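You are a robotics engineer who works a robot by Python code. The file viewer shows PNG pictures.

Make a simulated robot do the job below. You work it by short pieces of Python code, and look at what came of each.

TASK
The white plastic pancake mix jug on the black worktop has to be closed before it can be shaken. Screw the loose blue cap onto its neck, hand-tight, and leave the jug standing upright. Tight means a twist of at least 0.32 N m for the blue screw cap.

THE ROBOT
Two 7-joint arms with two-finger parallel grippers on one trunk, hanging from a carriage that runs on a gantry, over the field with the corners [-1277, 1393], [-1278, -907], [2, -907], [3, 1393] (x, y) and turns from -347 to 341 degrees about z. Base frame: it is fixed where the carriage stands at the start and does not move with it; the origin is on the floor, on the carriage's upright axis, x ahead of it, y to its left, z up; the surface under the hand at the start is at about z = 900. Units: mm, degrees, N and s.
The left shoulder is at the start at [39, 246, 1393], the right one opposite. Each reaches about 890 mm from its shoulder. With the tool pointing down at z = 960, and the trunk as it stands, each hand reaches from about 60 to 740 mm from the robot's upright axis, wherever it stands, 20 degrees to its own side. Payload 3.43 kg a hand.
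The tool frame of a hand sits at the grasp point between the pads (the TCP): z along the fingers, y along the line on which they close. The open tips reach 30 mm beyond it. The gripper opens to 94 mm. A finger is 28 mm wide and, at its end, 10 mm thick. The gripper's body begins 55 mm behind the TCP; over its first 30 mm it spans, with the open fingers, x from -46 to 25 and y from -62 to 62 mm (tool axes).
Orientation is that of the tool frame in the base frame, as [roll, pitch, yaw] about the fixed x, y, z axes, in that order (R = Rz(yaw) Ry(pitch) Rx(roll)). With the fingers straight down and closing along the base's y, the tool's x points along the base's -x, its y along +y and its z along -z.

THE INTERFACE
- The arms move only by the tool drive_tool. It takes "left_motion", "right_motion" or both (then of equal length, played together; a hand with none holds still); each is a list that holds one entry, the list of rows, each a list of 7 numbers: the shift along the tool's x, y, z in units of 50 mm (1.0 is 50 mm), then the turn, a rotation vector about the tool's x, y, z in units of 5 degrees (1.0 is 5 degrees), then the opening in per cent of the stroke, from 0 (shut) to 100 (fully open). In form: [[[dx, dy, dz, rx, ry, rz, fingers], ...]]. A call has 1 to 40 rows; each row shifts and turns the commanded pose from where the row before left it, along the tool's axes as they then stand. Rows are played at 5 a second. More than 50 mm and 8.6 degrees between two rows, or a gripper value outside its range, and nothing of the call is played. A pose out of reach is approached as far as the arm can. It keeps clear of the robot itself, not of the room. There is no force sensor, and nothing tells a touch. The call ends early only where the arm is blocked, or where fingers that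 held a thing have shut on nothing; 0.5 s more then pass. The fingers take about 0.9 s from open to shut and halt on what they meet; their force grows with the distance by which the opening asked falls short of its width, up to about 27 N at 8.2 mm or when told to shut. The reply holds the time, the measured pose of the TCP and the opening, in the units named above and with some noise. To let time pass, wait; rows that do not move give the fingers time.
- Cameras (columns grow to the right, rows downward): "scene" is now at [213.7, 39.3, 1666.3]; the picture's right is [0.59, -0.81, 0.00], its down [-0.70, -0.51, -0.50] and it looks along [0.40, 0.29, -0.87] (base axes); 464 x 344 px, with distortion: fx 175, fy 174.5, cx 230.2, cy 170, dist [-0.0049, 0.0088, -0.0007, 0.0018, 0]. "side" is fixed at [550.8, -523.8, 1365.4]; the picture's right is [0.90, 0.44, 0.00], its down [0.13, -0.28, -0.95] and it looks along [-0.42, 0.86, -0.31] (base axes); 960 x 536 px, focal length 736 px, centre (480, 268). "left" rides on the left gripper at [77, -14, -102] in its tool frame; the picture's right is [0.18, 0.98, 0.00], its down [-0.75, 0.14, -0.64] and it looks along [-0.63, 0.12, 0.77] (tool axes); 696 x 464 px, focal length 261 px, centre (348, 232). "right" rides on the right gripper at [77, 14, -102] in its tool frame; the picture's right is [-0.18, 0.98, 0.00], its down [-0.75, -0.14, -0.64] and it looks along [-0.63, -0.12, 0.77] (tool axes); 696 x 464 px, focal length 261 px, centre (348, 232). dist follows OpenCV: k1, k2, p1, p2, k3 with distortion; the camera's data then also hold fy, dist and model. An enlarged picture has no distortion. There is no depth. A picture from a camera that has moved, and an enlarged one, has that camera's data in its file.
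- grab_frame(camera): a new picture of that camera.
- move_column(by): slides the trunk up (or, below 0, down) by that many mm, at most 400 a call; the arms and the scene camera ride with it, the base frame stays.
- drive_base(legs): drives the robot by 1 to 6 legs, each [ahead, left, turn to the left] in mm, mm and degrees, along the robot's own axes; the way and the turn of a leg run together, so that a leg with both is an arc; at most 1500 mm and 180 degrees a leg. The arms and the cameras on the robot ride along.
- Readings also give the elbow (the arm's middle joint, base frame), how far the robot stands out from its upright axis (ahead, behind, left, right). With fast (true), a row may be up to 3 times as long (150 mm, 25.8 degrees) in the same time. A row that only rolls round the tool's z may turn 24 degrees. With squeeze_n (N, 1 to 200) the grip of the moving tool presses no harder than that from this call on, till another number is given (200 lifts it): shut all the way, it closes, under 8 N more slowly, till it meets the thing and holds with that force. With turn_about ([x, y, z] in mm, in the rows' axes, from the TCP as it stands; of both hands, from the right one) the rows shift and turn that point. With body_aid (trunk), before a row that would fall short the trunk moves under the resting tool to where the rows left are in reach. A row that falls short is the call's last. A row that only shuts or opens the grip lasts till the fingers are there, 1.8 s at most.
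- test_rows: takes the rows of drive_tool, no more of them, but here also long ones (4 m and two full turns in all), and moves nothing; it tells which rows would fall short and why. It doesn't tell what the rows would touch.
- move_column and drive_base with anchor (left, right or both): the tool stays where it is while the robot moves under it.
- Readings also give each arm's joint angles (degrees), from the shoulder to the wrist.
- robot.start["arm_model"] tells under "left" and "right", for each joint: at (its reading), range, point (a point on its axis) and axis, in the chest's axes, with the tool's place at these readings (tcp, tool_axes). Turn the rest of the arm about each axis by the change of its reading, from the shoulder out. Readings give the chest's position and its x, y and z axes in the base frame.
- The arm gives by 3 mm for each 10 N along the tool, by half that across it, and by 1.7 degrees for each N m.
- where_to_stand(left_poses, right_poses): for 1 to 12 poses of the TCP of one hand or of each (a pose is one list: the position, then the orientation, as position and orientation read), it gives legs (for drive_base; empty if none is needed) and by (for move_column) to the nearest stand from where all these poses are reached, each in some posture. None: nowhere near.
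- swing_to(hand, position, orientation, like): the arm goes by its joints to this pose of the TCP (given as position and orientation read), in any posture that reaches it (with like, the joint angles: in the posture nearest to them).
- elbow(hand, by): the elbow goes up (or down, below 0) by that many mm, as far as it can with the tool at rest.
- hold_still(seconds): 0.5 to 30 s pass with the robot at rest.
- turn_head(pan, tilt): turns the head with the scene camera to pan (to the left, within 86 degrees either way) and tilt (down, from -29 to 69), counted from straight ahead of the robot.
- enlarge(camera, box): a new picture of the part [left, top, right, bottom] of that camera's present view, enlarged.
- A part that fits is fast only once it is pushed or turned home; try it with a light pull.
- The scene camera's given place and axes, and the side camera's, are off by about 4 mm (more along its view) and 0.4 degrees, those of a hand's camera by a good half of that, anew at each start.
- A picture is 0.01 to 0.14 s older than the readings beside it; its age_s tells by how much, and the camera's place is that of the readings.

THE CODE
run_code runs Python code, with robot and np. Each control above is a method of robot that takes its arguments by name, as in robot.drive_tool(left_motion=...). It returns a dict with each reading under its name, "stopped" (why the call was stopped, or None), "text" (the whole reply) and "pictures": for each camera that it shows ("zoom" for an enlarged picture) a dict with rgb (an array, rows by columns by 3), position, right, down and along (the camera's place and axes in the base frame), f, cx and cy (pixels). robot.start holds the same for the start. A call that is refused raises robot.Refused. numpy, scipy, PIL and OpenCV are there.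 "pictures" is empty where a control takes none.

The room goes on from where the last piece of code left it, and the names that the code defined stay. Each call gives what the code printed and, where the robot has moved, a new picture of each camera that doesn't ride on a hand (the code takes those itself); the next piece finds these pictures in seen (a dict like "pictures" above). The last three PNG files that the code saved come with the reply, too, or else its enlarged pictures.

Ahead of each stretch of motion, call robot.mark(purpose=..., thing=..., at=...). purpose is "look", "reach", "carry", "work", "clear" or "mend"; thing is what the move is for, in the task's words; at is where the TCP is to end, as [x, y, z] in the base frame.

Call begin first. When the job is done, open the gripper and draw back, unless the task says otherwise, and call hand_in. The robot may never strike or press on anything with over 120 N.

Request:
begin()

```text
The code runs in /workdir/runs/start0.
t: 0.0
left_position: [359.4, 377.5, 1290.6]
left_orientation: [180.0, 0.0, -180.0]
left_finger_gap: 94.1
left_joint angles: [-9.7, 123.8, 22.7, 126.0, -76.7, 32.5, 139.7]
left_elbow: [101.2, 521.4, 1585.6]
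right_position: [461.8, 37.9, 1358.4]
right_orientation: [179.9, -0.1, -179.9]
right_finger_gap: 94.1
right_joint angles: [148.1, -5.1, -129.3, 88.5, -44.2, 58.8, -172.3]
right_elbow: [235.3, -189.1, 1667.6]
trunk travel left (down, up): [-546.0, 235.0]
robot x, y, heading: [0.9, 3.0, -0.1]
stands out: [509.0, 94.0, 605.0, 311.0]
chest position: [-0.6, 0.3, 1393.6]
chest axes: [[1.0, 0.0, 0.0], [0.0, 1.0, 0.0], [0.0, 0.0, 1.0]]
head pan, tilt: [35.9, 60.2]
at 0 s; pictures: scene, side
```

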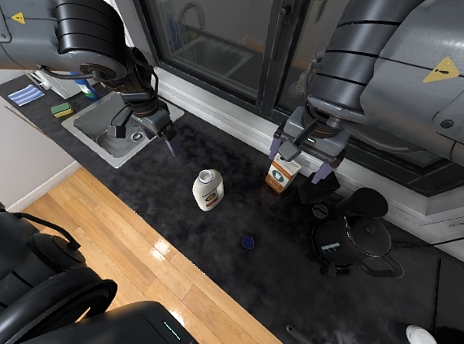

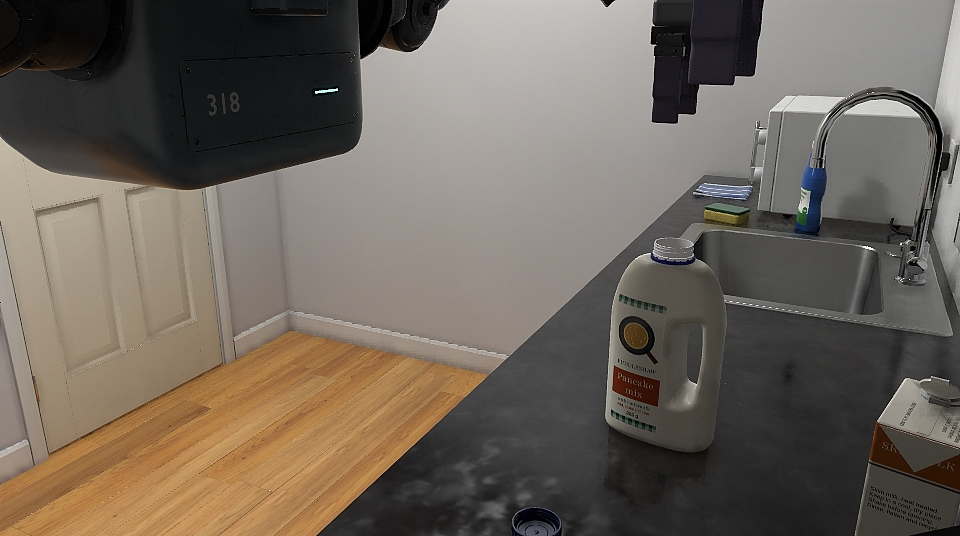

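```python
from PIL import Image
import json
print(robot.start.keys())
print(robot.start['arm_model'])
for k,p in robot.start['pictures'].items():
    print(k,{a:b for a,b in p.items() if a!='rgb'})
def save(p,name): Image.fromarray(np.array(p['rgb']).astype(np.uint8)).save(name)
z1=robot.enlarge(camera='side',box=[580,220,760,460])['pictures']['zoom']
z2=robot.enlarge(camera='side',box=[490,476,590,536])['pictures']['zoom']
z3=robot.enlarge(camera='scene',box=[175,155,285,265])['pictures']['zoom']
for i,z in enumerate([z1,z2,z3]):
    print({a:b for a,b in z.items() if a!='rgb'},z['rgb'].shape); save(z,f'z{i}.png')
```

```text
dict_keys(['stopped', 'text', 't', 'left_position', 'left_orientation', 'left_finger_gap', 'left_joint angles', 'left_elbow', 'right_position', 'right_orientation', 'right_finger_gap', 'right_joint angles', 'right_elbow', 'trunk travel left (down, up)', 'robot x, y, heading', 'stands out', 'chest position', 'chest axes', 'head pan, tilt', 'pictures', 'arm_model'])
{'left': {'at': [-9.74, 123.83, 22.65, 126.01, -76.72, 32.5, 139.7], 'range': [[-66.0, 170.0], [-23.0, 147.0], [-147.0, 147.0], [2.0, 144.0], [-84.0, 84.0], [-115.0, 115.0], [-172.0, 172.0]], 'point': [[40.0, 173.2, 0.0], [40.0, 246.2, 0.0], [49.6, 330.6, 55.8], [102.0, 520.9, 190.9], [327.1, 350.6, 152.9], [359.1, 377.8, 86.9], [359.1, 377.9, 31.9]], 'axis': [[0.0, -1.0, 0.0], [0.9856, 0.0, -0.1692], [-0.0942, -0.8307, -0.5487], [0.2499, 0.5138, -0.8207], [-0.6428, -0.5458, -0.5375], [-0.6474, 0.7622, 0.0002], [-0.0001, -0.0003, 1.0]], 'slides': [False, False, False, False, False, False, False], 'tcp': [359.1, 377.9, -103.1], 'tool_axes': [[-1.0, -0.0008, -0.0001], [-0.0008, 1.0, 0.0003], [0.0001, 0.0003, -1.0]]}, 'right': {'at': [148.06, -5.12, -129.31, 88.53, -44.18, 58.76, -172.31],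 'range': [[-66.0, 170.0], [-23.0, 147.0], [-147.0, 147.0], [2.0, 144.0], [-84.0, 84.0], [-115.0, 115.0], [-172.0, 172.0]], 'point': [[40.0, -173.2, 0.0], [40.0, -246.2, 0.0], [93.6, -237.1, 85.9], [234.2, -191.9, 274.1], [395.9, 29.0, 195.5], [462.1, 38.0, 155.0], [462.1, 38.0, 100.0]], 'axis': [[0.0, -1.0, 0.0], [0.8486, 0.0, -0.529], [0.5269, 0.0892, 0.8452], [-0.6865, 0.6309, 0.3614], [0.5139, 0.0694, 0.855], [-0.1339, 0.991, 0.0001], [0.0001, 0.0001, -1.0]], 'slides': [False, False, False, False, False, False, False], 'tcp': [462.1, 38.0, -35.0], 'tool_axes': [[-1.0, 0.0, -0.0001], [0.0, 1.0, 0.0001], [0.0001, 0.0001, -1.0]]}}
scene {'position': array([ 213.7,   39.3, 1666.3]), 'right': array([ 0.5857, -0.8105,  0.    ]), 'down': array([-0.703 , -0.5081, -0.4976]), 'along': array([ 0.4033,  0.2915, -0.8674]), 'f': 175.0, 'cx': 230.2, 'cy': 170.0, 'fy': 174.5, 'dist': array([-0.0049,  0.0088, -0.0007,  0.0018,  0.    ]), 'model': 'radial', 'age_s': 0.022}
right {'position': array([ 385.1,   52.6, 1460.7]), 'right': array([ 1.832e-01,  9.831e-01, -5.000e-04]), 'down': array([ 0.7535, -0.1401,  0.6424]), 'along': array([ 0.6314, -0.118 , -0.7665]), 'f': 261.0, 'cx': 348.0, 'cy': 232.0, 'age_s': 0.048}
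left {'position': array([ 280.3,  364.1, 1392.3]), 'right': array([-1.844e-01,  9.829e-01,  7.000e-04]), 'down': array([0.7531, 0.1408, 0.6426]), 'along': array([ 0.6315,  0.119 , -0.7662]), 'f': 261.0, 'cx': 348.0, 'cy': 232.0, 'age_s': 0.023}
side {'position': array([ 550.8, -523.8, 1365.4]), 'right': array([0.8988, 0.4384, 0.    ]), 'down': array([ 0.1348, -0.2763, -0.9516]), 'along': array([-0.4172,  0.8552, -0.3075]), 'f': 736.3, 'cx': 480.0, 'cy': 268.0, 'age_s': 0.018}
{'position': array([ 550.8, -523.8, 1365.4]), 'right': array([0.8988, 0.4384, 0.    ]), 'down': array([ 0.1348, -0.2763, -0.9516]), 'along': array([-0.4172,  0.8552, -0.3075]), 'f': 1644.5, 'cx': 55.7, 'cy': 107.2, 'age_s': 0.018} (536, 960, 3)
{'position': array([ 550.8, -523.8, 1365.4]), 'right': array([0.8988, 0.4384, 0.    ]), 'down': array([ 0.1348, -0.2763, -0.9516]), 'along': array([-0.4172,  0.8552, -0.3075]), 'f': 6577.8, 'cx': -56.0, 'cy': -1858.1, 'age_s': 0.018} (536, 960, 3)
{'position': array([ 213.7,   39.3, 1666.3]), 'right': array([ 0.5857, -0.8105,  0.    ]), 'down': array([-0.703 , -0.5081, -0.4976]), 'along': array([ 0.4033,  0.2915, -0.8674]), 'f': 550.5, 'cx': 233.0, 'cy': 47.4, 'age_s': 0.022} (348, 464, 3)
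at 0 s; pictures: z0.png, z1.png, z2.png
```

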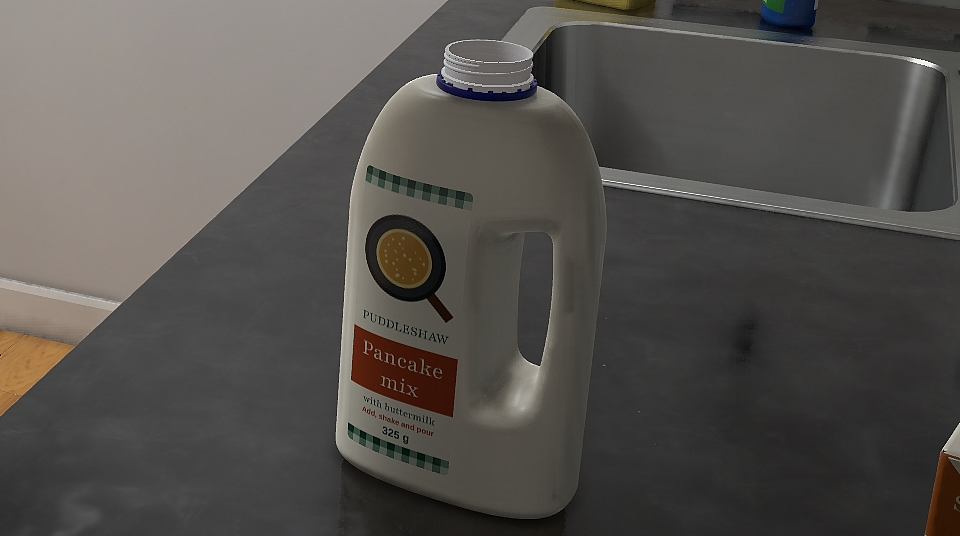

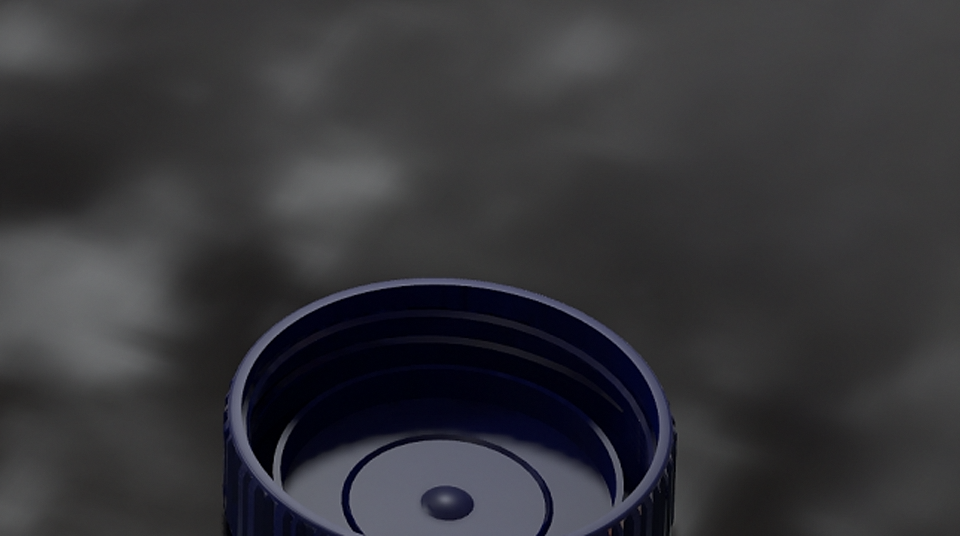

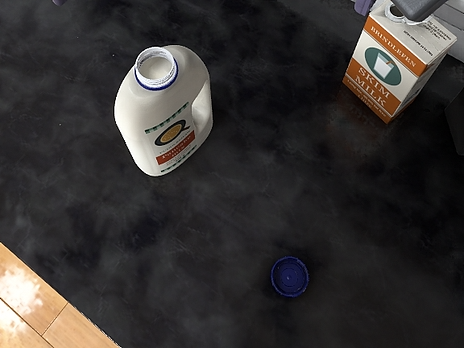

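```python
pl=robot.grab_frame(camera='left')['pictures']['left']; save(pl,'l.png')
pr=robot.grab_frame(camera='right')['pictures']['right']; save(pr,'r.png')
zs=robot.enlarge(camera='scene',box=[100,60,440,315])['pictures']['zoom']; 
Image.fromarray(zs['rgb']).resize((928,696),Image.LANCZOS).save('s.png')
```

```text
at 0 s; pictures: l.png, r.png, s.png
```

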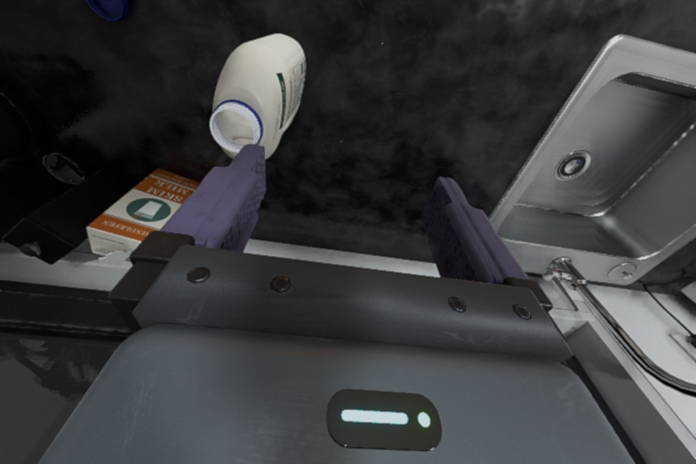

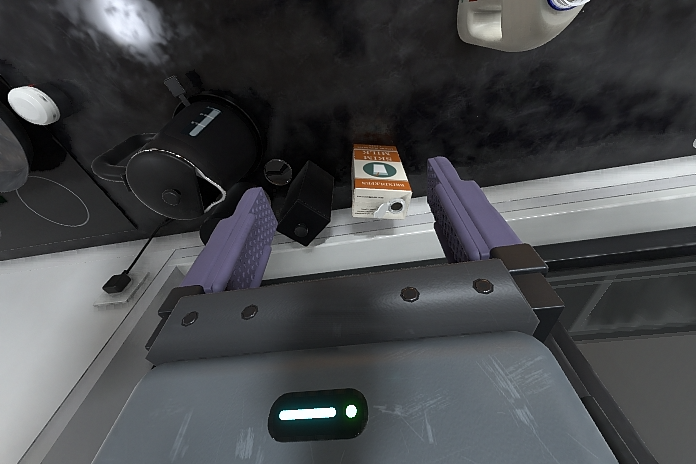

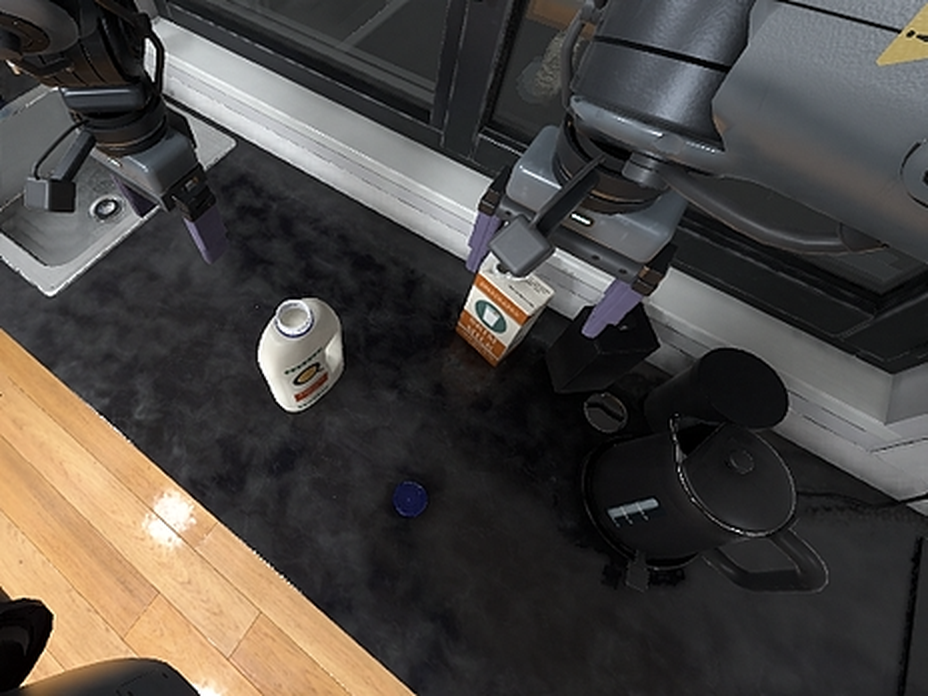

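```python
def ray(p,u,v):
    d=np.array(p['along'])+np.array(p['right'])*(u-p['cx'])/p['f']+np.array(p['down'])*(v-p['cy'])/p.get('fy',p['f'])
    return np.array(p['position'],float),d/np.linalg.norm(d)
def onz(p,u,v,z):
    o,d=ray(p,u,v); return o+d*(z-o[2])/d[2]
def proj(p,X):
    X=np.array(X,float)-np.array(p['position']); w=X@np.array(p['along'])
    return np.stack([p['cx']+p['f']*(X@np.array(p['right']))/w,p['cy']+p.get('fy',p['f'])*(X@np.array(p['down']))/w],-1)
def tri(rays):
    A=np.zeros((3,3));b=np.zeros(3)
    for o,d in rays:
        M=np.eye(3)-np.outer(d,d);A+=M;b+=M@o
    X=np.linalg.solve(A,b)
    return X,[np.linalg.norm(np.cross(X-o,d)) for o,d in rays]
def zoom(cam,box,name=None,scale=1):
    z=robot.enlarge(camera=cam,box=box)['pictures']['zoom']
    if scale!=1:
        z=dict(z); h,w=z['rgb'].shape[:2]
        z['rgb']=np.array(Image.fromarray(z['rgb']).resize((w*scale,h*scale),Image.LANCZOS))
        z['f']*=scale; z['cx']*=scale; z['cy']*=scale
    if name: save(z,name)
    return z
np.set_printoptions(precision=2,suppress=True)
sn=zoom('side',[620,225,730,285],'a.png')
cn=zoom('scene',[175,162,245,215],'b.png',2)
cc=zoom('scene',[228,228,268,258],'c.png',2)
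```

```text
at 0 s; pictures: a.png, b.png, c.png
```

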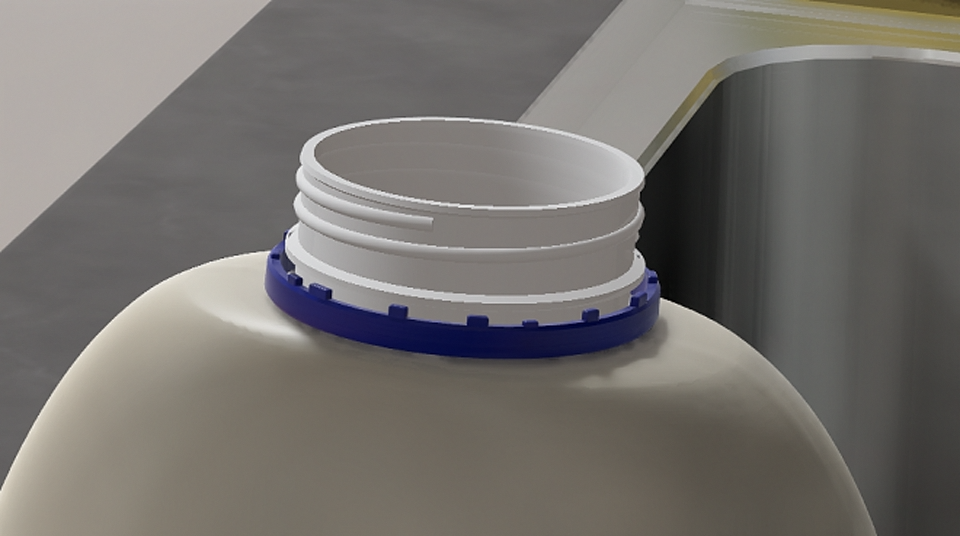

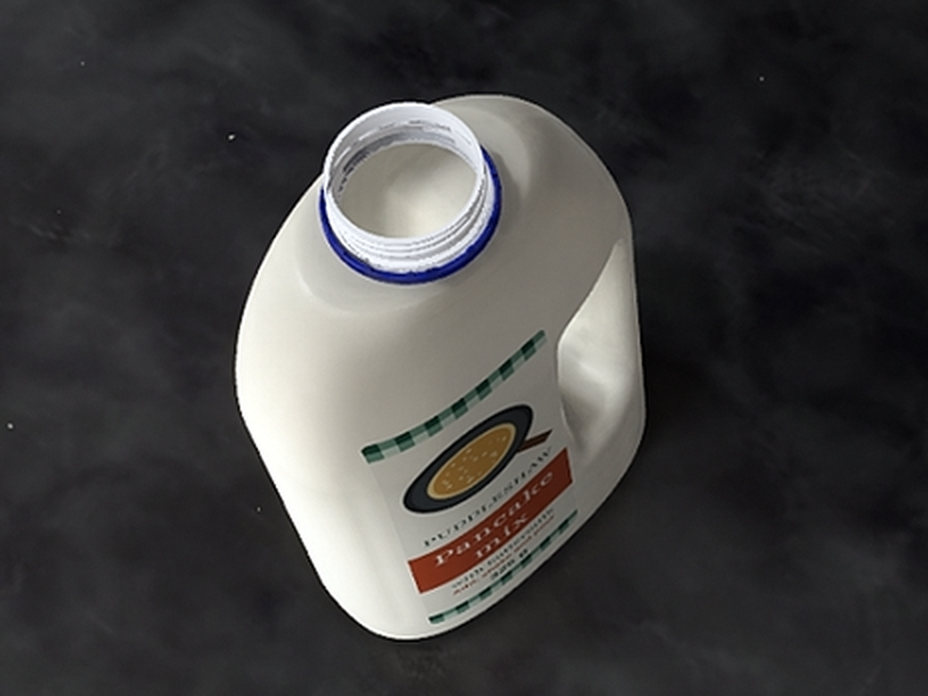

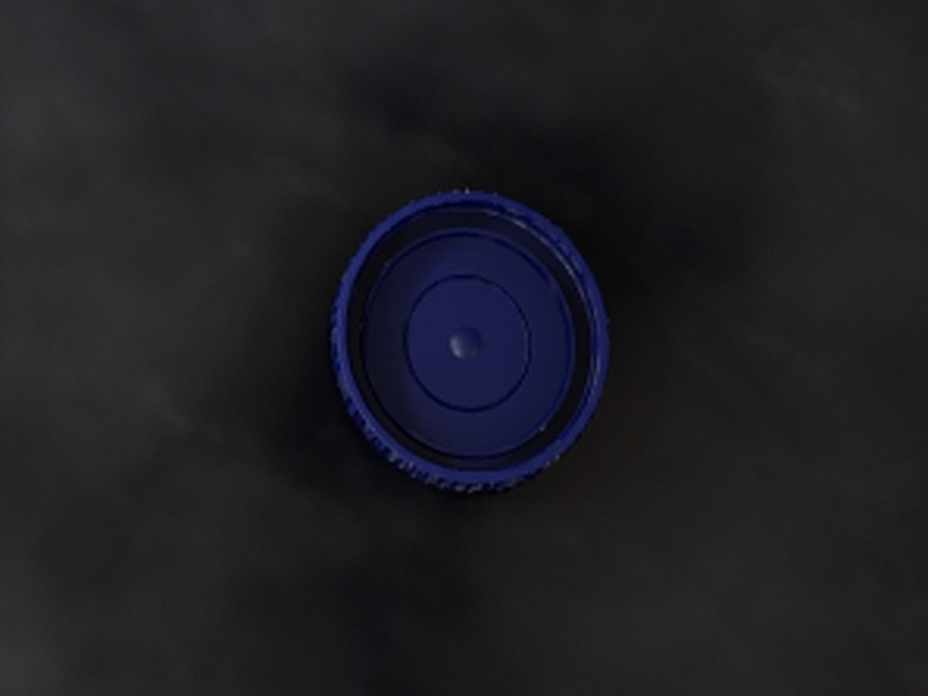

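```python
ln=zoom('left',[185,20,335,170],'a.png')
lc=zoom('left',[70,0,160,60],'b.png')
N,e=tri([ray(sn,473,163),ray(cn,405,172)]);print('neck',N,e)
N3,e=tri([ray(sn,473,163),ray(cn,405,172),ray(pl,234,129)]);print('neck',N3,e)
C,e=tri([ray(z2,447,503),ray(cc,466,344)]);print('cap floor',C,e)
C2,e=tri([ray(z2,450,417),ray(cc,471,337)]);print('cap rim',C2,e)
print('neck dia',343/sn['f']*((N-sn['position'])@sn['along']))
print('cap dia',452/z2['f']*((C-z2['position'])@z2['along']), 278/cc['f']*((C-cc['position'])@cc['along']))
for uv in [(337,445),(380,480),(450,505),(530,518),(575,495)]:
    print(onz(z1,*uv,900))
for uv in [(400,640),(470,620),(560,560),(640,450)]:
    print(onz(cn,*uv,900))
sj=zoom('side',[560,330,780,470],'c.png')
```

```text
neck [ 396.65  274.87 1139.25] [np.float64(3.952120927898046), np.float64(3.952120927898043)]
neck [ 392.57  273.84 1138.3 ] [np.float64(8.218874330453943), np.float64(0.5715005158162939), np.float64(8.524868382539434)]
cap floor [335.47  37.78 902.82] [np.float64(1.7892188301922956), np.float64(1.7892188301923133)]
cap rim [335.36  37.8  913.77] [np.float64(1.954328029196935), np.float64(1.954328029196915)]
neck dia 43.60168534255051
cap dia 48.94935061133946 49.040422871534666
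[332.64 284.39 900.  ]
[364.55 258.07 900.  ]
[404.45 249.56 900.  ]
[444.7  255.23 900.  ]
[461.91 288.6  900.  ]
[334.11 264.5  900.  ]
[353.46 249.59 900.  ]
[388.2  237.72 900.  ]
[436.72 239.58 900.  ]
at 0 s; pictures: a.png, b.png, c.png
```

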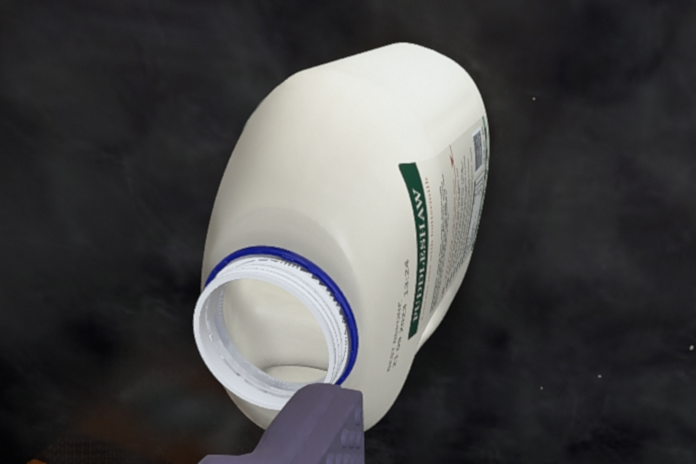

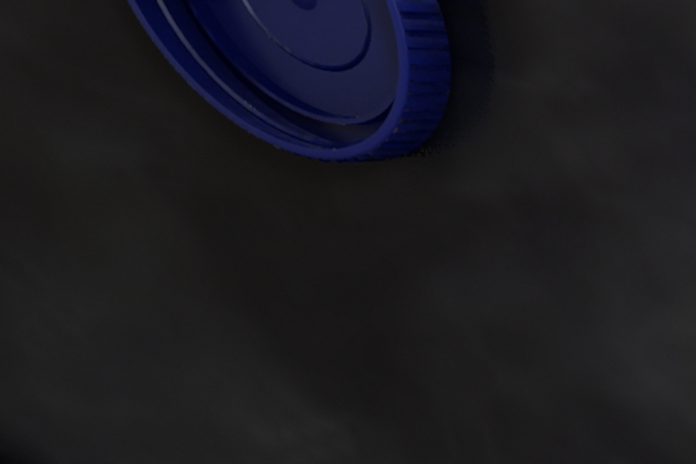

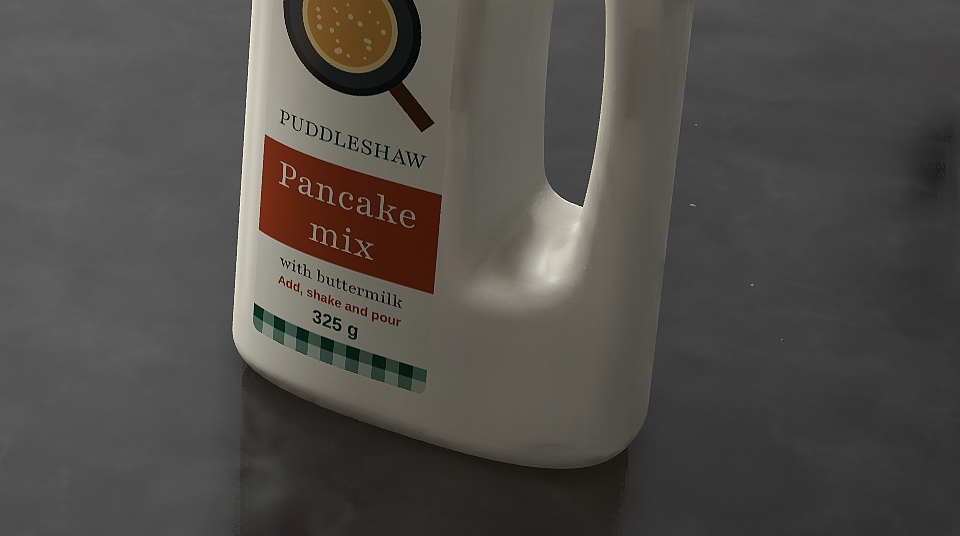

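```python
import cv2
from scipy.optimize import least_squares
from scipy.spatial.transform import Rotation as Rot
rn=zoom('right',[440,0,610,80],'c.png')
print(tri([ray(sn,473,163),ray(cn,405,172),ray(ln,264,345)]))
print(tri([ray(sn,473,163),ray(ln,264,345)]),tri([ray(cn,405,172),ray(ln,264,345)]))
# label corners (side z1 <-> scene cn)
pairs=[((369,165),(360,448)),((473,194),(543,329)),((355,324),(408,558)),((457,359),(566,448)),((351,380),(419,596)),((453,417),(570,487)),((348,436),(431,624)),((447,474),(576,519))]
for a,b in pairs: print(tri([ray(z1,*a),ray(cn,*b)]))
def hull(p,thr,name,roi=None):
    g=p['rgb'].astype(int); m=((g.sum(2)/3>thr)).astype(np.uint8)
    m=cv2.morphologyEx(m,cv2.MORPH_OPEN,np.ones((3,3)))
    cs,_=cv2.findContours(m,cv2.RETR_EXTERNAL,cv2.CHAIN_APPROX_NONE)
    c=max(cs,key=cv2.contourArea); h=cv2.convexHull(c)
    im=p['rgb'].copy(); cv2.polylines(im,[h],True,(255,0,0),1); Image.fromarray(im).save(name)
    return h[:,0,:].astype(float)+.5
hc=hull(cn,55,'a.png'); hl=hull(ln,125,'b.png')
```

```text
(array([ 393.27,  273.16, 1139.02]), [np.float64(7.534816895977906), np.float64(0.49114071649878394), np.float64(7.073362434937491)])
(array([ 393.54,  273.05, 1139.07]), [np.float64(7.303057518318024), np.float64(7.303057518317894)]) (array([ 389.14,  272.05, 1139.68]), [np.float64(3.2239058332085877), np.float64(3.2239058332084554)])
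(array([ 344.37,  257.34, 1077.08]), [np.float64(3.695686827006797), np.float64(3.695686827006748)])
(array([ 401.63,  238.64, 1077.08]), [np.float64(3.622115367169675), np.float64(3.6221153671695787)])
(array([343.82, 254.01, 989.3 ]), [np.float64(2.876995411224522), np.float64(2.87699541122442)])
(array([401.04, 237.04, 988.87]), [np.float64(3.355176994369382), np.float64(3.3551769943695704)])
(array([342.99, 253.79, 956.33]), [np.float64(3.4677036028532466), np.float64(3.467703602853195)])
(array([400.74, 237.55, 955.71]), [np.float64(3.9884054144885495), np.float64(3.9884054144883083)])
(array([343.51, 254.34, 922.75]), [np.float64(3.023795866861014), np.float64(3.0237958668610587)])
(array([400.7 , 237.69, 922.9 ]), [np.float64(3.3162023307311954), np.float64(3.316202330731154)])
at 0 s; pictures: c.png, a.png, b.png
```

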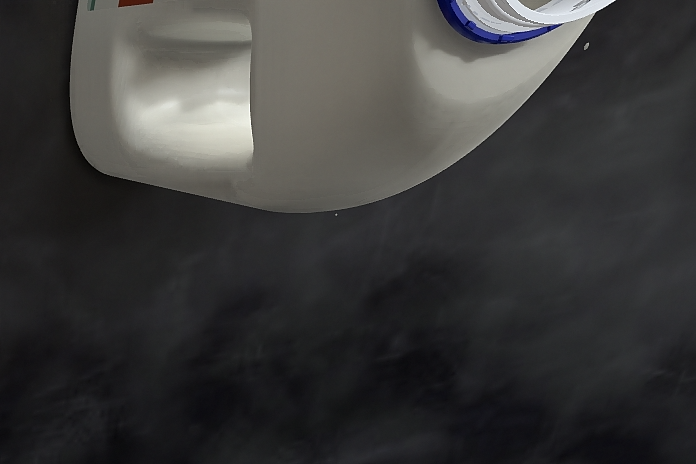

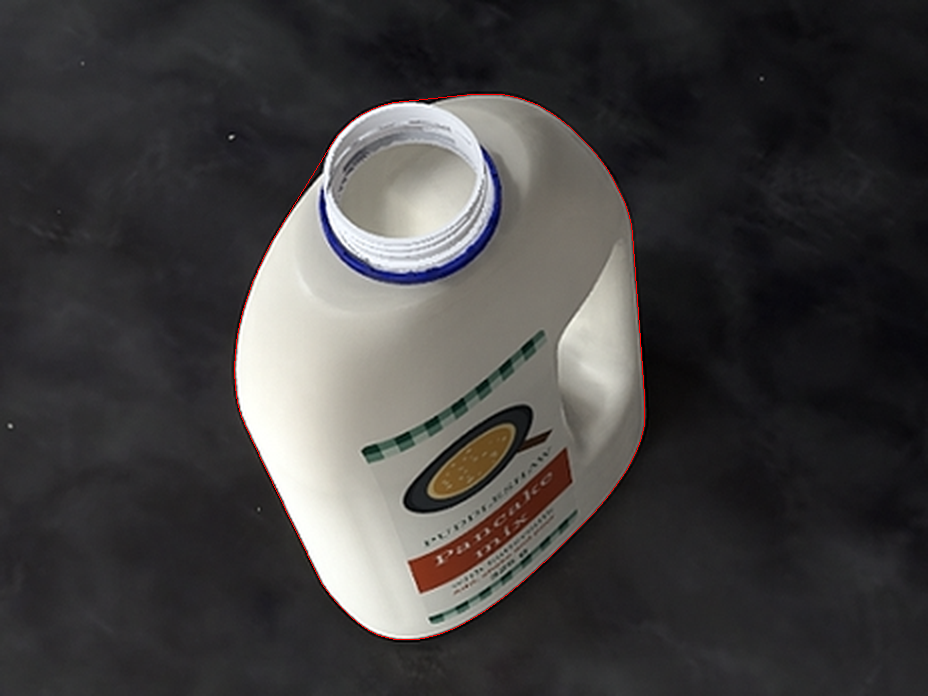

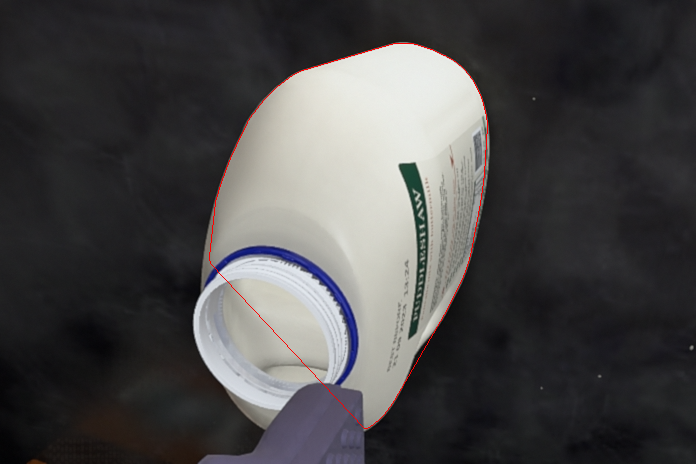

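```python
ZN=1139
Ns={'side':onz(sn,473,163,ZN),'scene':onz(cn,405,172,ZN),'left':onz(ln,264,345,ZN)};print(Ns)
def sec(par,n=180):
    ox,oy,a,b,yaw,ex=par
    t=np.linspace(0,2*np.pi,n,endpoint=False)
    x=a*np.sign(np.cos(t))*abs(np.cos(t))**(2/ex)+ox;y=b*np.sign(np.sin(t))*abs(np.sin(t))**(2/ex)+oy
    c,s=np.cos(np.radians(yaw)),np.sin(np.radians(yaw))
    return np.c_[c*x-s*y,s*x+c*y]
pts=[];tang=[]
for uv in [(360,630),(400,640),(430,636),(470,620),(520,589),(560,558),(600,515),(630,470)]: pts.append(onz(cn,*uv,906)[:2]-Ns['scene'][:2])
for uv in [(415,44),(445,55),(470,78),(485,110),(489,145),(485,190)]: pts.append(onz(ln,*uv,908)[:2]-Ns['left'][:2])
print(np.array(pts))
for p,k,uv in [(z1,'side',(343,320)),(z1,'side',(594,350)),(cn,'scene',(285,510)),(cn,'scene',(640,320)),(ln,'left',(345,57))]:
    o,d=ray(p,*uv);o=o[:2]-Ns[k][:2];n=np.array([-d[1],d[0]]);n/=np.linalg.norm(n)
    if n@o<0:n=-n
    tang.append((n,n@o));print(k,n,n@o)
def res(q):
    S=sec([q[0],0,*q[1:]],720);r=[]
    for p in pts: 
        i=np.argmin(np.linalg.norm(S-p,axis=1)); t=S[(i+1)%720]-S[i-1];t/=np.linalg.norm(t); r.append(t[0]*(p-S[i])[1]-t[1]*(p-S[i])[0])
    for n,h in tang: r.append((S@n).max()-h)
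    return r
f=least_squares(res,[0,65,36,-10,3]);print(f.x,f.fun)
import matplotlib; matplotlib.use('Agg')
```

```text
{'side': array([ 398.79,  282.76, 1139.  ]), 'scene': array([ 392.76,  273.15, 1139.  ]), 'left': array([ 385.95,  271.93, 1139.  ])}
[[-64.87   2.77]
 [-59.59 -10.41]
 [-52.6  -17.74]
 [-40.4  -25.21]
 [-22.   -32.22]
 [ -5.36 -36.54]
 [ 14.96 -38.28]
 [ 34.22 -36.77]
 [-64.08   0.37]
 [-62.46  14.69]
 [-55.6   27.13]
 [-43.88  35.37]
 [-29.3   38.55]
 [ -8.63  38.13]]
side [-0.97 -0.26] 64.17326146091457
side [0.99 0.11] 64.83234392127
scene [-0.91  0.42] 64.88506999288725
scene [ 0.66 -0.75] 57.95162672210124
left [-0.92 -0.39] 61.3587455539545
[ 0.12 65.58 36.37 -9.84  2.35] [ 0.16  0.47  0.47  0.62  0.27 -0.55  0.09  0.61  0.64  1.26  0.74 -0.54
 -0.57 -0.23 -1.68 -0.21 -0.34  0.04 -1.24]
Traceback (most recent call last):
  File "code6", line 25, in <module>
    import matplotlib; matplotlib.use('Agg')
    ^^^^^^^^^^^^^^^^^
ModuleNotFoundError: No module named 'matplotlib'
at 0 s; pictures: none, as the robot has not moved
```

```python
AM=robot.start['arm_model']
def fk(h,q,chest=np.array([-0.6,0.3,1393.6])):
    m=AM[h];R=np.eye(3);t=np.zeros(3);P=[]
    for i in range(7):
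        p=np.array(m['point'][i]);a=np.array(m['axis'][i]);a=a/np.linalg.norm(a)
        P.append(R@p+t+chest)
        Ri=Rot.from_rotvec(a*np.radians(q[i]-m['at'][i])).as_matrix()
        t=R@(p-Ri@p)+t;R=R@Ri
    return R@np.array(m['tcp'])+t+chest,R@np.array(m['tool_axes']).T,np.array(P)
def ik(h,p,R,q0,chest=np.array([-0.6,0.3,1393.6]),w=0.02,wm=0.0):
    rg=np.array(AM[h]['range']);q0=np.clip(q0,rg[:,0]+.1,rg[:,1]-.1);mid=rg.mean(1);half=(rg[:,1]-rg[:,0])/2
    def r(q):
        pp,RR,_=fk(h,q,chest)
        return np.r_[pp-p,300*Rot.from_matrix(RR@R.T).as_rotvec(),w*(q-q0),wm*((q-mid)/half)**3]
    s=least_squares(r,q0,bounds=(rg[:,0],rg[:,1]),max_nfev=60)
    return s.x,np.linalg.norm(s.fun[:6])
def Rzx(z,x):
    z=np.array(z,float);z/=np.linalg.norm(z);x=np.array(x,float);x-=z*(x@z);x/=np.linalg.norm(x)
    return np.c_[x,np.cross(z,x),z]
def rpy(R): return Rot.from_matrix(R).as_euler('xyz',degrees=True)
def Rm(o): return Rot.from_euler('xyz',o,degrees=True).as_matrix()
def dirv(az,el=0): az,el=np.radians([az,el]);return np.array([np.cos(az)*np.cos(el),np.sin(az)*np.cos(el),np.sin(el)])
def down(az): return Rzx([0,0,-1],dirv(az))
rng=np.random.default_rng(0)
def sols(h,p,R,chest,n=8):
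    rg=np.array(AM[h]['range']);out=[]
    for i in range(n):
        q,e=ik(h,np.array(p,float),R,rng.uniform(rg[:,0],rg[:,1]),np.array(chest,float),w=0,wm=1)
        if e<1 and not any(np.abs(q-o).max()<15 for o in out): out.append(q)
    for q in out: print('   ',h,q.round(0),'elbow',fk(h,q,np.array(chest,float))[2][3].round(0))
print(fk('left',robot.start['left_joint angles'])[:2])
J=np.array([392,274,1139.])
for ch in ([0,0,1393],[0,150,1393],[0,270,1393]):
    print('CHEST',ch)
    for h in ('left','right'):
        print(' pick');sols(h,[335,38,932],down(180),ch,5)
        print(' hold');sols(h,J-20*dirv(-10)-[0,0,130],Rzx(dirv(-10,-15),[0,0,1]),ch,5)
        print(' screw');sols(h,J+[0,0,20],down(180),ch,5)
```

```text
(array([ 358.8 ,  377.97, 1290.9 ]), array([[-1., -0.,  0.],
       [-0.,  1., -0.],
       [-0., -0., -1.]]))
CHEST [0, 0, 1393]
 pick
 hold
    left [ -41.   42.  -14.  126.   22.   -7. -155.] elbow [-108.  465. 1179.]
    left [ -12.   66.  -59.  124.   54.  -13. -144.] elbow [  21.  544. 1229.]
    left [ -29.   58.  -36.  125.   42.  -11. -148.] elbow [ -33.  524. 1211.]
 screw
    left [-44. 134.  38. 127. -60.  15. 161.] elbow [ 231.  477. 1555.]
 pick
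    right [   6.    0.  -51.  101.   20. -106.   32.] elbow [  98. -224. 1058.]
 hold
 screw
CHEST [0, 150, 1393]
 pick
    left [  11.   -8.  -56.   90.   20. -104.   37.] elbow [ 120.  321. 1071.]
 hold
    left [  -6.   40.  -68.  123.   59.  -19. -170.] elbow [  24.  590. 1114.]
 screw
 pick
    right [  74.   28. -110.  112.  -69.  -23.  172.] elbow [ 338. -230. 1298.]
 hold
    right [-10. -23. -64.  77.  75.   2. 172.] elbow [   2.   62. 1094.]
    right [  60.  -13. -123.   88.   -1. -115.  -54.] elbow [ 312.    5. 1215.]
 screw
    right [ 122.  -14. -118.   92.  -52.   30. -161.] elbow [ 321.   13. 1552.]
CHEST [0, 270, 1393]
 pick
 hold
    left [  69.    8. -127.  114.  -49. -110.   -9.] elbow [ 350.  539. 1254.]
 screw
 pick
    right [  71.   50. -106.  117.  -67.  -25.  153.] elbow [ 263. -218. 1306.]
 hold
 screw
    right [ 124.    4. -120.  111.  -53.   22. -165.] elbow [ 332.   24. 1568.]
at 0 s; pictures: none, as the robot has not moved
```

```python
ps=robot.start['pictures']['side']
print('edge',onz(ps,322,535,900),onz(ps,500,365,900),onz(ps,700,177,900))
print('milk',onz(z3,343,81,900),onz(z3,387,124,900), tri([ray(ps,942,388),ray(pr,397,207)]))
print('kettle',onz(zs,583/2,490/2,900),onz(zs,630/2,585/2,900))
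AX={h:np.array([np.array(a)/np.linalg.norm(a) for a in AM[h]['axis']]) for h in AM}
def rod(a,th):
    K=np.array([[0,-a[2],a[1]],[a[2],0,-a[0]],[-a[1],a[0],0]]);return np.eye(3)+np.sin(th)*K+(1-np.cos(th))*K@K
def fkj(h,q,chest):
    m=AM[h];R=np.eye(3);t=np.zeros(3);P=[];A=[]
    for i in range(7):
        p=np.array(m['point'][i]);a=AX[h][i]
        P.append(R@p+t+chest);A.append(R@a)
        Ri=rod(a,np.radians(q[i]-m['at'][i]));t=R@(p-Ri@p)+t;R=R@Ri
    p=R@np.array(m['tcp'])+t+chest;P=np.array(P);A=np.array(A)
    Jm=np.r_[np.cross(A,p-P).T,300*A.T]
    return p,R@np.array(m['tool_axes']).T,P,Jm
def ikn(h,p,R,q,chest,it=40,clip=True):
    q=np.array(q,float);rg=np.array(AM[h]['range']);rg[6]=[-1e4,1e4]
    for i in range(it):
        pp,RR,P,Jm=fkj(h,q,chest);e=np.r_[p-pp,300*Rot.from_matrix(R@RR.T).as_rotvec()]
        if np.linalg.norm(e)<.1:break
        dq=np.degrees(Jm.T@np.linalg.solve(Jm@Jm.T+25*np.eye(6),e));dq*=min(1,25/np.abs(dq).max());q+=dq
        if clip:q=np.clip(q,rg[:,0],rg[:,1])
    return q,np.linalg.norm(e)
def margin(h,q):
    rg=np.array(AM[h]['range']);return np.minimum(q-rg[:,0],rg[:,1]-q)[:6].min()
def sols(h,p,R,chest,n=40,label=''):
    rg=np.array(AM[h]['range']);out=[];chest=np.array(chest,float)
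    for i in range(n):
        q,e=ikn(h,np.array(p,float),R,rng.uniform(rg[:,0],rg[:,1]),chest,25)
        q[6]=(q[6]+180)%360-180
        if e<.5: out.append(q)
    out.sort(key=lambda q:-margin(h,q));o2=[]
    for q in out:
        if not any(np.abs(q-o)[:6].max()<45 for o in o2): o2.append(q)
    if not o2: print('  ',label,h,'none')
    for q in o2: print('  ',label,h,q.round(0),'m%.0f'%margin(h,q),'elbow',fkj(h,q,chest)[2][3].round(0))
    return o2
for ch in ([0,0,1300],[0,150,1300],[-80,150,1300],[-80,280,1300]):
    print('CHEST',ch)
    for h in ('left','right'):
        sols(h,[335,38,932],down(180),ch,label='pick')
        sols(h,J-20*dirv(-10)-[0,0,130],Rzx(dirv(-10,-10),[0,0,1]),ch,label='hold')
        sols(h,J+[0,0,20],down(180),ch,label='screw')
```

```text
edge [150.57 -52.44 900.  ] [147.58 369.35 900.  ] [ 145.65 1976.93  900.  ]
milk [621.21 123.41 900.  ] [597.67  34.45 900.  ] (array([ 644.06,   87.53, 1103.35]), [np.float64(2.2945468915901777), np.float64(2.294546891590332)])
kettle [ 498.26 -168.4   900.  ] [ 419.89 -269.86  900.  ]
CHEST [0, 0, 1300]
   pick left [ 102.    9. -122.  118.  -58.   -3. -166.] m25 elbow [ 375.  276. 1351.]
   hold left [  37.   75. -114.  137.   74.  -18. -146.] m7 elbow [  99.  567. 1202.]
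   hold left [ -19.   73.  -51.  138.   57.  -15. -149.] m6 elbow [  19.  563. 1178.]
   hold left [ -34.  -17.   32.  138.  -48.  -14. -168.] m6 elbow [-120.  164. 1011.]
   hold left [ 148.  112.  146.  138.   50.  -14. -150.] m1 elbow [ -14.  554. 1166.]
   screw left [-38. 130.  50. 126. -74.  27. 158.] m10 elbow [ 200.  491. 1474.]
   screw left [ 131.   54. -116.  125.  -84.   24.  157.] m0 elbow [ 215.  505. 1435.]
   pick right [  99.   -2. -118.  107.  -60.    1. -163.] m21 elbow [ 376. -207. 1340.]
   hold right none
   screw right none
CHEST [0, 150, 1300]
   pick left [  98.  -14. -116.   95.  -61.    6. -162.] m9 elbow [ 362.  290. 1333.]
   hold left [  5.  43. -79. 136.  72. -23. 180.] m8 elbow [  70.  604. 1033.]
   hold left [-34.  18. -32. 138.  27. -17. 171.] m6 elbow [-120.  485. 1013.]
   hold left [163. 145. 127. 137.  51. -20. 176.] m2 elbow [ -30.  568. 1015.]
   hold left [-47. -23.  -5. 138. -19. -17. 161.] m0 elbow [-167.  261. 1066.]
   screw left [ 140.   25. -125.  123.  -57.   31. -177.] m21 elbow [ 257.  519. 1532.]
   pick right [  93.   27. -114.  124.  -69.  -10. -176.] m15 elbow [ 355. -226. 1304.]
   hold right [ -6. -22. -72.  88.  83.   0. 160.] m1 elbow [ 18.  61. 999.]
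   screw right [ 125.  -10. -105.   89.  -69.   34. -169.] m13 elbow [ 315.   -9. 1480.]
CHEST [-80, 150, 1300]
   pick left [  91.  -11. -111.   78.  -69.    6. -180.] m12 elbow [ 287.  303. 1297.]
   pick left [  20.  -16.  -43.   88.    5. -113.   40.] m2 elbow [  91.  280. 1008.]
   hold left [  17.   43.  -76.  127.   63.  -34. -167.] m17 elbow [  46.  605. 1046.]
   hold left [-20.  15. -28. 129.  22. -25. 177.] m15 elbow [-127.  468.  979.]
   hold left [  95.   19. -139.  128.  -59. -103.   12.] m8 elbow [ 287.  489. 1302.]
   screw left [ 117.   27. -104.  102.  -84.   23.  164.] m0 elbow [ 244.  524. 1436.]
   pick right [  98.   24. -120.  110.  -63.   -1.  173.] m21 elbow [ 280. -209. 1331.]
   hold right [  71.   -9. -116.   92.    1. -112.  -63.] m3 elbow [ 268.  -15. 1180.]
   hold right [ 10. -22. -70.  79.  84. -13. 167.] m0 elbow [  22.   60. 1004.]
   screw right [ 125.  -15. -117.   72.  -65.   43.  179.] m8 elbow [ 230.   20. 1472.]
CHEST [-80, 280, 1300]
   pick left none
   hold left [  0.  10. -59. 117.  54. -26. 168.] m27 elbow [-23. 559. 962.]
   hold left [  94.    6. -137.  119.  -11.  -99.  -34.] m10 elbow [ 300.  538. 1300.]
   hold left [  65.   15. -102.  114.  -84. -109.    0.] m0 elbow [ 262.  582. 1153.]
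   screw left [ 129.    3. -120.   94.  -60.   38.  180.] m24 elbow [ 232.  519. 1504.]
   pick right [  88.   49. -107.  113.  -74.   -8.  153.] m10 elbow [ 205. -201. 1282.]
   pick right [-65. 146.  35. 116. -45.   2. 163.] m1 elbow [ 235. -141. 1398.]
   hold right [ -7. -10. -54. 108.  66.  -9. 155.] m13 elbow [-63. 116. 971.]
   screw right [ 114.    9. -100.   90.  -84.   24.  170.] m0 elbow [ 272.    9. 1435.]
at 0 s; pictures: none, as the robot has not moved
```

```python
def best(h,p,R,chest,q0,it=30):
    rg=np.array(AM[h]['range']);q,e=ikn(h,np.array(p,float),R,q0,chest)
    if e>1: return q,-e
    bq,bm=q.copy(),margin(h,q)
    for sgn in (1,-1):
        qq=q.copy();prev=None
        for i in range(it):
            n=np.linalg.svd(fkj(h,qq,chest)[3])[2][-1]
            if prev is None: n=n*sgn
            elif n@prev<0:n=-n
            prev=n;qq,e=ikn(h,np.array(p,float),R,qq+4*n,chest,5,clip=False)
            m=margin(h,qq)
            if m>bm:bq,bm=qq.copy(),m
            elif m<bm-5:break
    return bq,bm
Hp=J-20*dirv(-10)-[0,0,115]
rs=[]
for x in (0,-40,-80):
  for y in (130,170,210):
    for z in (1250,1300,1350):
        ch=np.array([x,y,z],float)
        a=best('left',[335,38,932],down(180),ch,[98,-10,-116,95,-61,6,180])
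        b=best('left',Hp,Rzx(dirv(-10,-10),[0,0,1]),ch,[17,43,-76,127,63,-34,180])
        c=best('right',J+[0,0,20],down(180),ch,[125,-10,-105,89,-69,34,-169])
        rs.append((min(a[1],b[1],c[1]),x,y,z,a[1],b[1],c[1]))
for r in sorted(rs)[::-1][:10]:print(np.array(r))
def pose(p,R): return [float(v) for v in np.r_[p,rpy(R)]]
r=robot.where_to_stand(left_poses=[pose([335,38,932],down(150)),pose(Hp,Rzx(dirv(-10,-10),[0,0,1]))],right_poses=[pose(J+[0,0,20],down(150))]);print(r['text'])
```

```text
[   9.86  -40.    170.   1300.      9.86   11.1    14.71]
[   9.73    0.    170.   1350.      9.73   14.9    15.76]
[   9.73    0.    130.   1350.     14.46   13.03    9.73]
[   9.58  -40.    170.   1350.      9.58   18.68   14.55]
[   9.47  -80.    170.   1250.      9.8     9.47   10.92]
[   9.29  -80.    170.   1300.      9.29   15.84   11.97]
[   8.89  -80.    170.   1350.      8.89   22.96   12.3 ]
[   8.15  -40.    130.   1350.     15.2    16.76    8.15]
[   7.99  -40.    130.   1300.     15.48    8.95    7.99]
[   6.82    0.    170.   1300.      9.86    6.82   16.4 ]
legs: [[0.0, 150.0, 0.0]]
by: 0.0
at 0 s; pictures: scene, side
```

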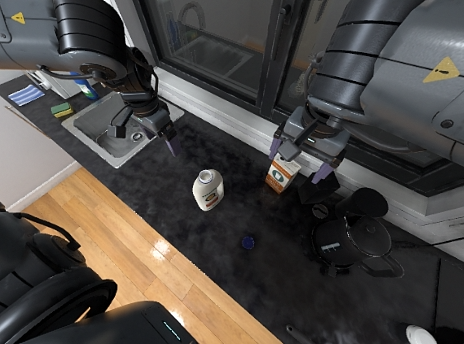

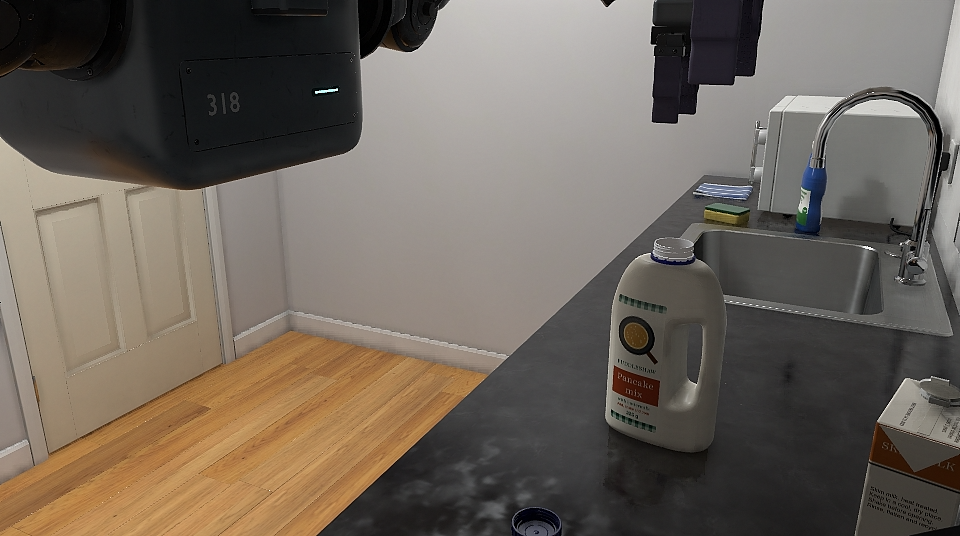

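```python
from scipy.interpolate import PchipInterpolator, CubicSpline
from scipy.spatial.transform import Slerp, RotationSpline
def ease(n): 
    t=np.linspace(0,1,n+1)[1:]; return 0.5*t+0.5*(3*t**2-2*t**3)
def bez(P,s):
    P=[np.array(p,float) for p in P]
    while len(P)>1: P=[a*(1-s)+b*s for a,b in zip(P[:-1],P[1:])]
    return P[0]
def path(P,Rs,n,g0,g1=None,ts=None):
    g1=g0 if g1 is None else g1
    sl=Slerp(np.linspace(0,1,len(Rs)) if ts is None else ts,Rot.from_matrix(np.array(Rs)))
    return [(bez(P,s),sl(min(s,1)).as_matrix(),g0+(g1-g0)*s) for s in ease(n)]
def rows(p,R,pth):
    out=[]
    for p2,R2,g in pth:
        out.append([float(v) for v in np.r_[R.T@(p2-p)/50,np.degrees(Rot.from_matrix(R.T@R2).as_rotvec())/5,g]]);p,R=p2,R2
    return out
def mx(rw): a=np.array(rw);return (np.linalg.norm(a[:,:3],axis=1).max()*50).round(1),(np.linalg.norm(a[:,3:6],axis=1).max()*5).round(1)
def sim(h,q,pth,chest,show=4,k=1.0):
    rg=np.array(AM[h]['range']);mid=rg.mean(1);half=(rg[:,1]-rg[:,0])/2;q=np.array(q,float)
    for i,(p,R,g) in enumerate(pth):
        q,e=ikn(h,p,R,q,chest)
        for _ in range(3):
            n=np.linalg.svd(fkj(h,q,chest)[3])[2][-1];gr=((q-mid)/half)**5/half;gr[6]=0
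            q,e=ikn(h,p,R,q-n*np.clip(k*1500*(n@gr),-2,2),chest)
        if i%show==show-1 or i==len(pth)-1: print('  ',h,p.round(0),q.round(0),'e%.1f'%e,'elb',fkj(h,q,chest)[2][3].round(0))
    return q
st=robot.start;ch0=np.array(st['chest position'])
L0,RL0=np.array(st['left_position']),Rm(st['left_orientation']);R0,RR0=np.array(st['right_position']),Rm(st['right_orientation'])
CP=np.array([333,37,932.]);HO=np.array([350,0,1280.])
a=path([L0,[340,100,1300],CP+[0,0,300],CP+[0,0,70]],[RL0,down(180)],18,100)
q=sim('left',st['left_joint angles'],a,ch0)
q=sim('left',q,path([CP+[0,0,70],CP],[down(180)]*2,4,100),ch0)
RLh=Rzx([0,-1,0],[-1,0,0])
qh=sim('left',q,path([CP,CP+[0,0,200],HO+[0,25,0]],[down(180),RLh],16,0),ch0)
RRh=Rzx([0,1,0],[0,0,1])
qr=sim('right',st['right_joint angles'],path([R0,HO+[0,-150,0]],[RR0,RRh],18,100),ch0)
qr=sim('right',qr,path([HO+[0,-150,0],HO+[0,-25,0]],[RRh,RRh],4,100),ch0)
ch1=ch0+[-40,150,0]
print('to hold')
sim('left',qh,path([HO+[-40,250,0],[280,350,1250],Hp-100*dirv(-10,-10)],[RLh,Rzx(dirv(-10,-10),[0,0,1])],20,100),ch1)
```

```text
left [ 350.  251. 1288.] [-20. 137.  39. 134. -63.  36. 168.] e0.1 elb [ 152.  465. 1629.]
   left [ 341.  126. 1253.] [-48. 147.  70. 132. -69.  28. 189.] e1.6 elb [ 271.  406. 1585.]
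   left [ 335.   58. 1166.] [-66. 147.  76. 128. -73.  12. 197.] e90.2 elb [ 317.  406. 1509.]
   left [ 333.   38. 1050.] [-66. 147.  61. 125. -59.  -3. 197.] e182.2 elb [ 319.  408. 1501.]
   left [ 333.   37. 1002.] [-66. 147.  55. 123. -54.  -8. 196.] e222.0 elb [ 319.  409. 1499.]
   left [333.  37. 932.] [-66. 147.  49. 120. -47. -15. 193.] e287.1 elb [ 319.  411. 1496.]
   left [ 334.   37. 1011.] [-66. 147.  47. 126. -31. -11. 182.] e146.6 elb [ 319.  412. 1495.]
   left [ 337.   34. 1119.] [-65. 141.  39. 133.  -7.  -0. 170.] e0.0 elb [ 301.  442. 1488.]
   left [ 344.   29. 1218.] [-60. 132.  30. 135.  19.  13. 166.] e0.0 elb [ 260.  488. 1489.]
   left [ 350.   25. 1280.] [-62. 132.  28. 133.  39.  19. 168.] e0.0 elb [ 264.  487. 1481.]
   right [ 442.    5. 1345.] [ 134.   14. -115.   94.  -56.   54. -168.] e0.0 elb [ 289. -299. 1619.]
   right [ 414.  -43. 1325.] [ 117.   39. -101.  107.  -51.   50. -149.] e0.0 elb [ 294. -436. 1514.]
   right [ 383.  -94. 1303.] [  93.   64.  -88.  121.  -35.   47. -129.] e0.0 elb [ 217. -536. 1403.]
   right [ 358. -136. 1286.] [  71.   81.  -84.  129.  -10.   44. -115.] e0.0 elb [ 122. -575. 1369.]
   right [ 350. -150. 1280.] [  64.   85.  -84.  132.   -1.   43. -110.] e0.0 elb [  95. -581. 1371.]
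   right [ 350.  -25. 1280.] [  62.   65.  -81.  134.   -4.   21. -111.] e0.0 elb [ 193. -540. 1318.]
to hold
   left [ 301.  277. 1267.] [-55. 113.   8. 137.  43.  28. 171.] e0.0 elb [ 131.  706. 1449.]
   left [ 291.  303. 1232.] [-66. 119.   1. 141.  69.  19. 176.] e50.4 elb [ 163.  692. 1432.]
   left [ 282.  314. 1173.] [-66. 125.  10. 144.  84.  13. 163.] e319.1 elb [ 193.  671. 1446.]
   left [ 277.  308. 1101.] [-66. 139.  17. 144.  84.  37. 134.] e674.7 elb [ 251.  611. 1473.]
   left [ 275.  295. 1041.] [-66. 147.  25. 135.  84.  39. 127.] e846.7 elb [ 277.  570. 1486.]
at 0 s; pictures: none, as the robot has not moved
```

```python
a=path([L0,[340,100,1300],CP+[0,0,300],CP+[0,0,70]],[RL0,down(180)],20,100)
b=path([R0,HO+[0,-150,0]],[RR0,RRh],20,100)
ra,rb=rows(L0,RL0,a),rows(R0,RR0,b);print(mx(ra),mx(rb))
r=robot.test_rows(left_motion=[ra],right_motion=[rb]);print(r['text'],r.keys())
# alternative: right picks
a=path([R0,CP+[0,0,200],CP],[RR0,down(150)],20,100)
b=path([L0,HO+[0,170,0]],[RL0,Rzx([0,-1,0],[0,0,1])],20,100)
r=robot.test_rows(right_motion=[rows(R0,RR0,a)],left_motion=[rows(L0,RL0,b)]);print(r['text'])
```

```text
(np.float64(31.9), np.float64(0.0)) (np.float64(14.5), np.float64(7.5))
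left hand would fall short: row 6, 7, 8, 9, 10, 11, 12, 13, 14, 15, 16, 17, 18 (row 6: joint 5, 7 at its end (1 is at the shoulder); short by 9.0 mm and 0.0 degrees; another posture of the arm reaches the last pose; with body_aid the robot looks for a place from which the rows are in reach) dict_keys(['stopped', 'text', 'left hand would fall short', 'pictures'])
left hand would fall short: row 10, 11, 12, 13, 14, 15, 16, 17, 18, 19, 20 (row 10: joint 5, 7 at its end (1 is at the shoulder); short by 6.0 mm and 3.0 degrees; another posture of the arm reaches the last pose; with body_aid the robot looks for a place from which the rows are in reach)
at 0 s; pictures: scene, side
```

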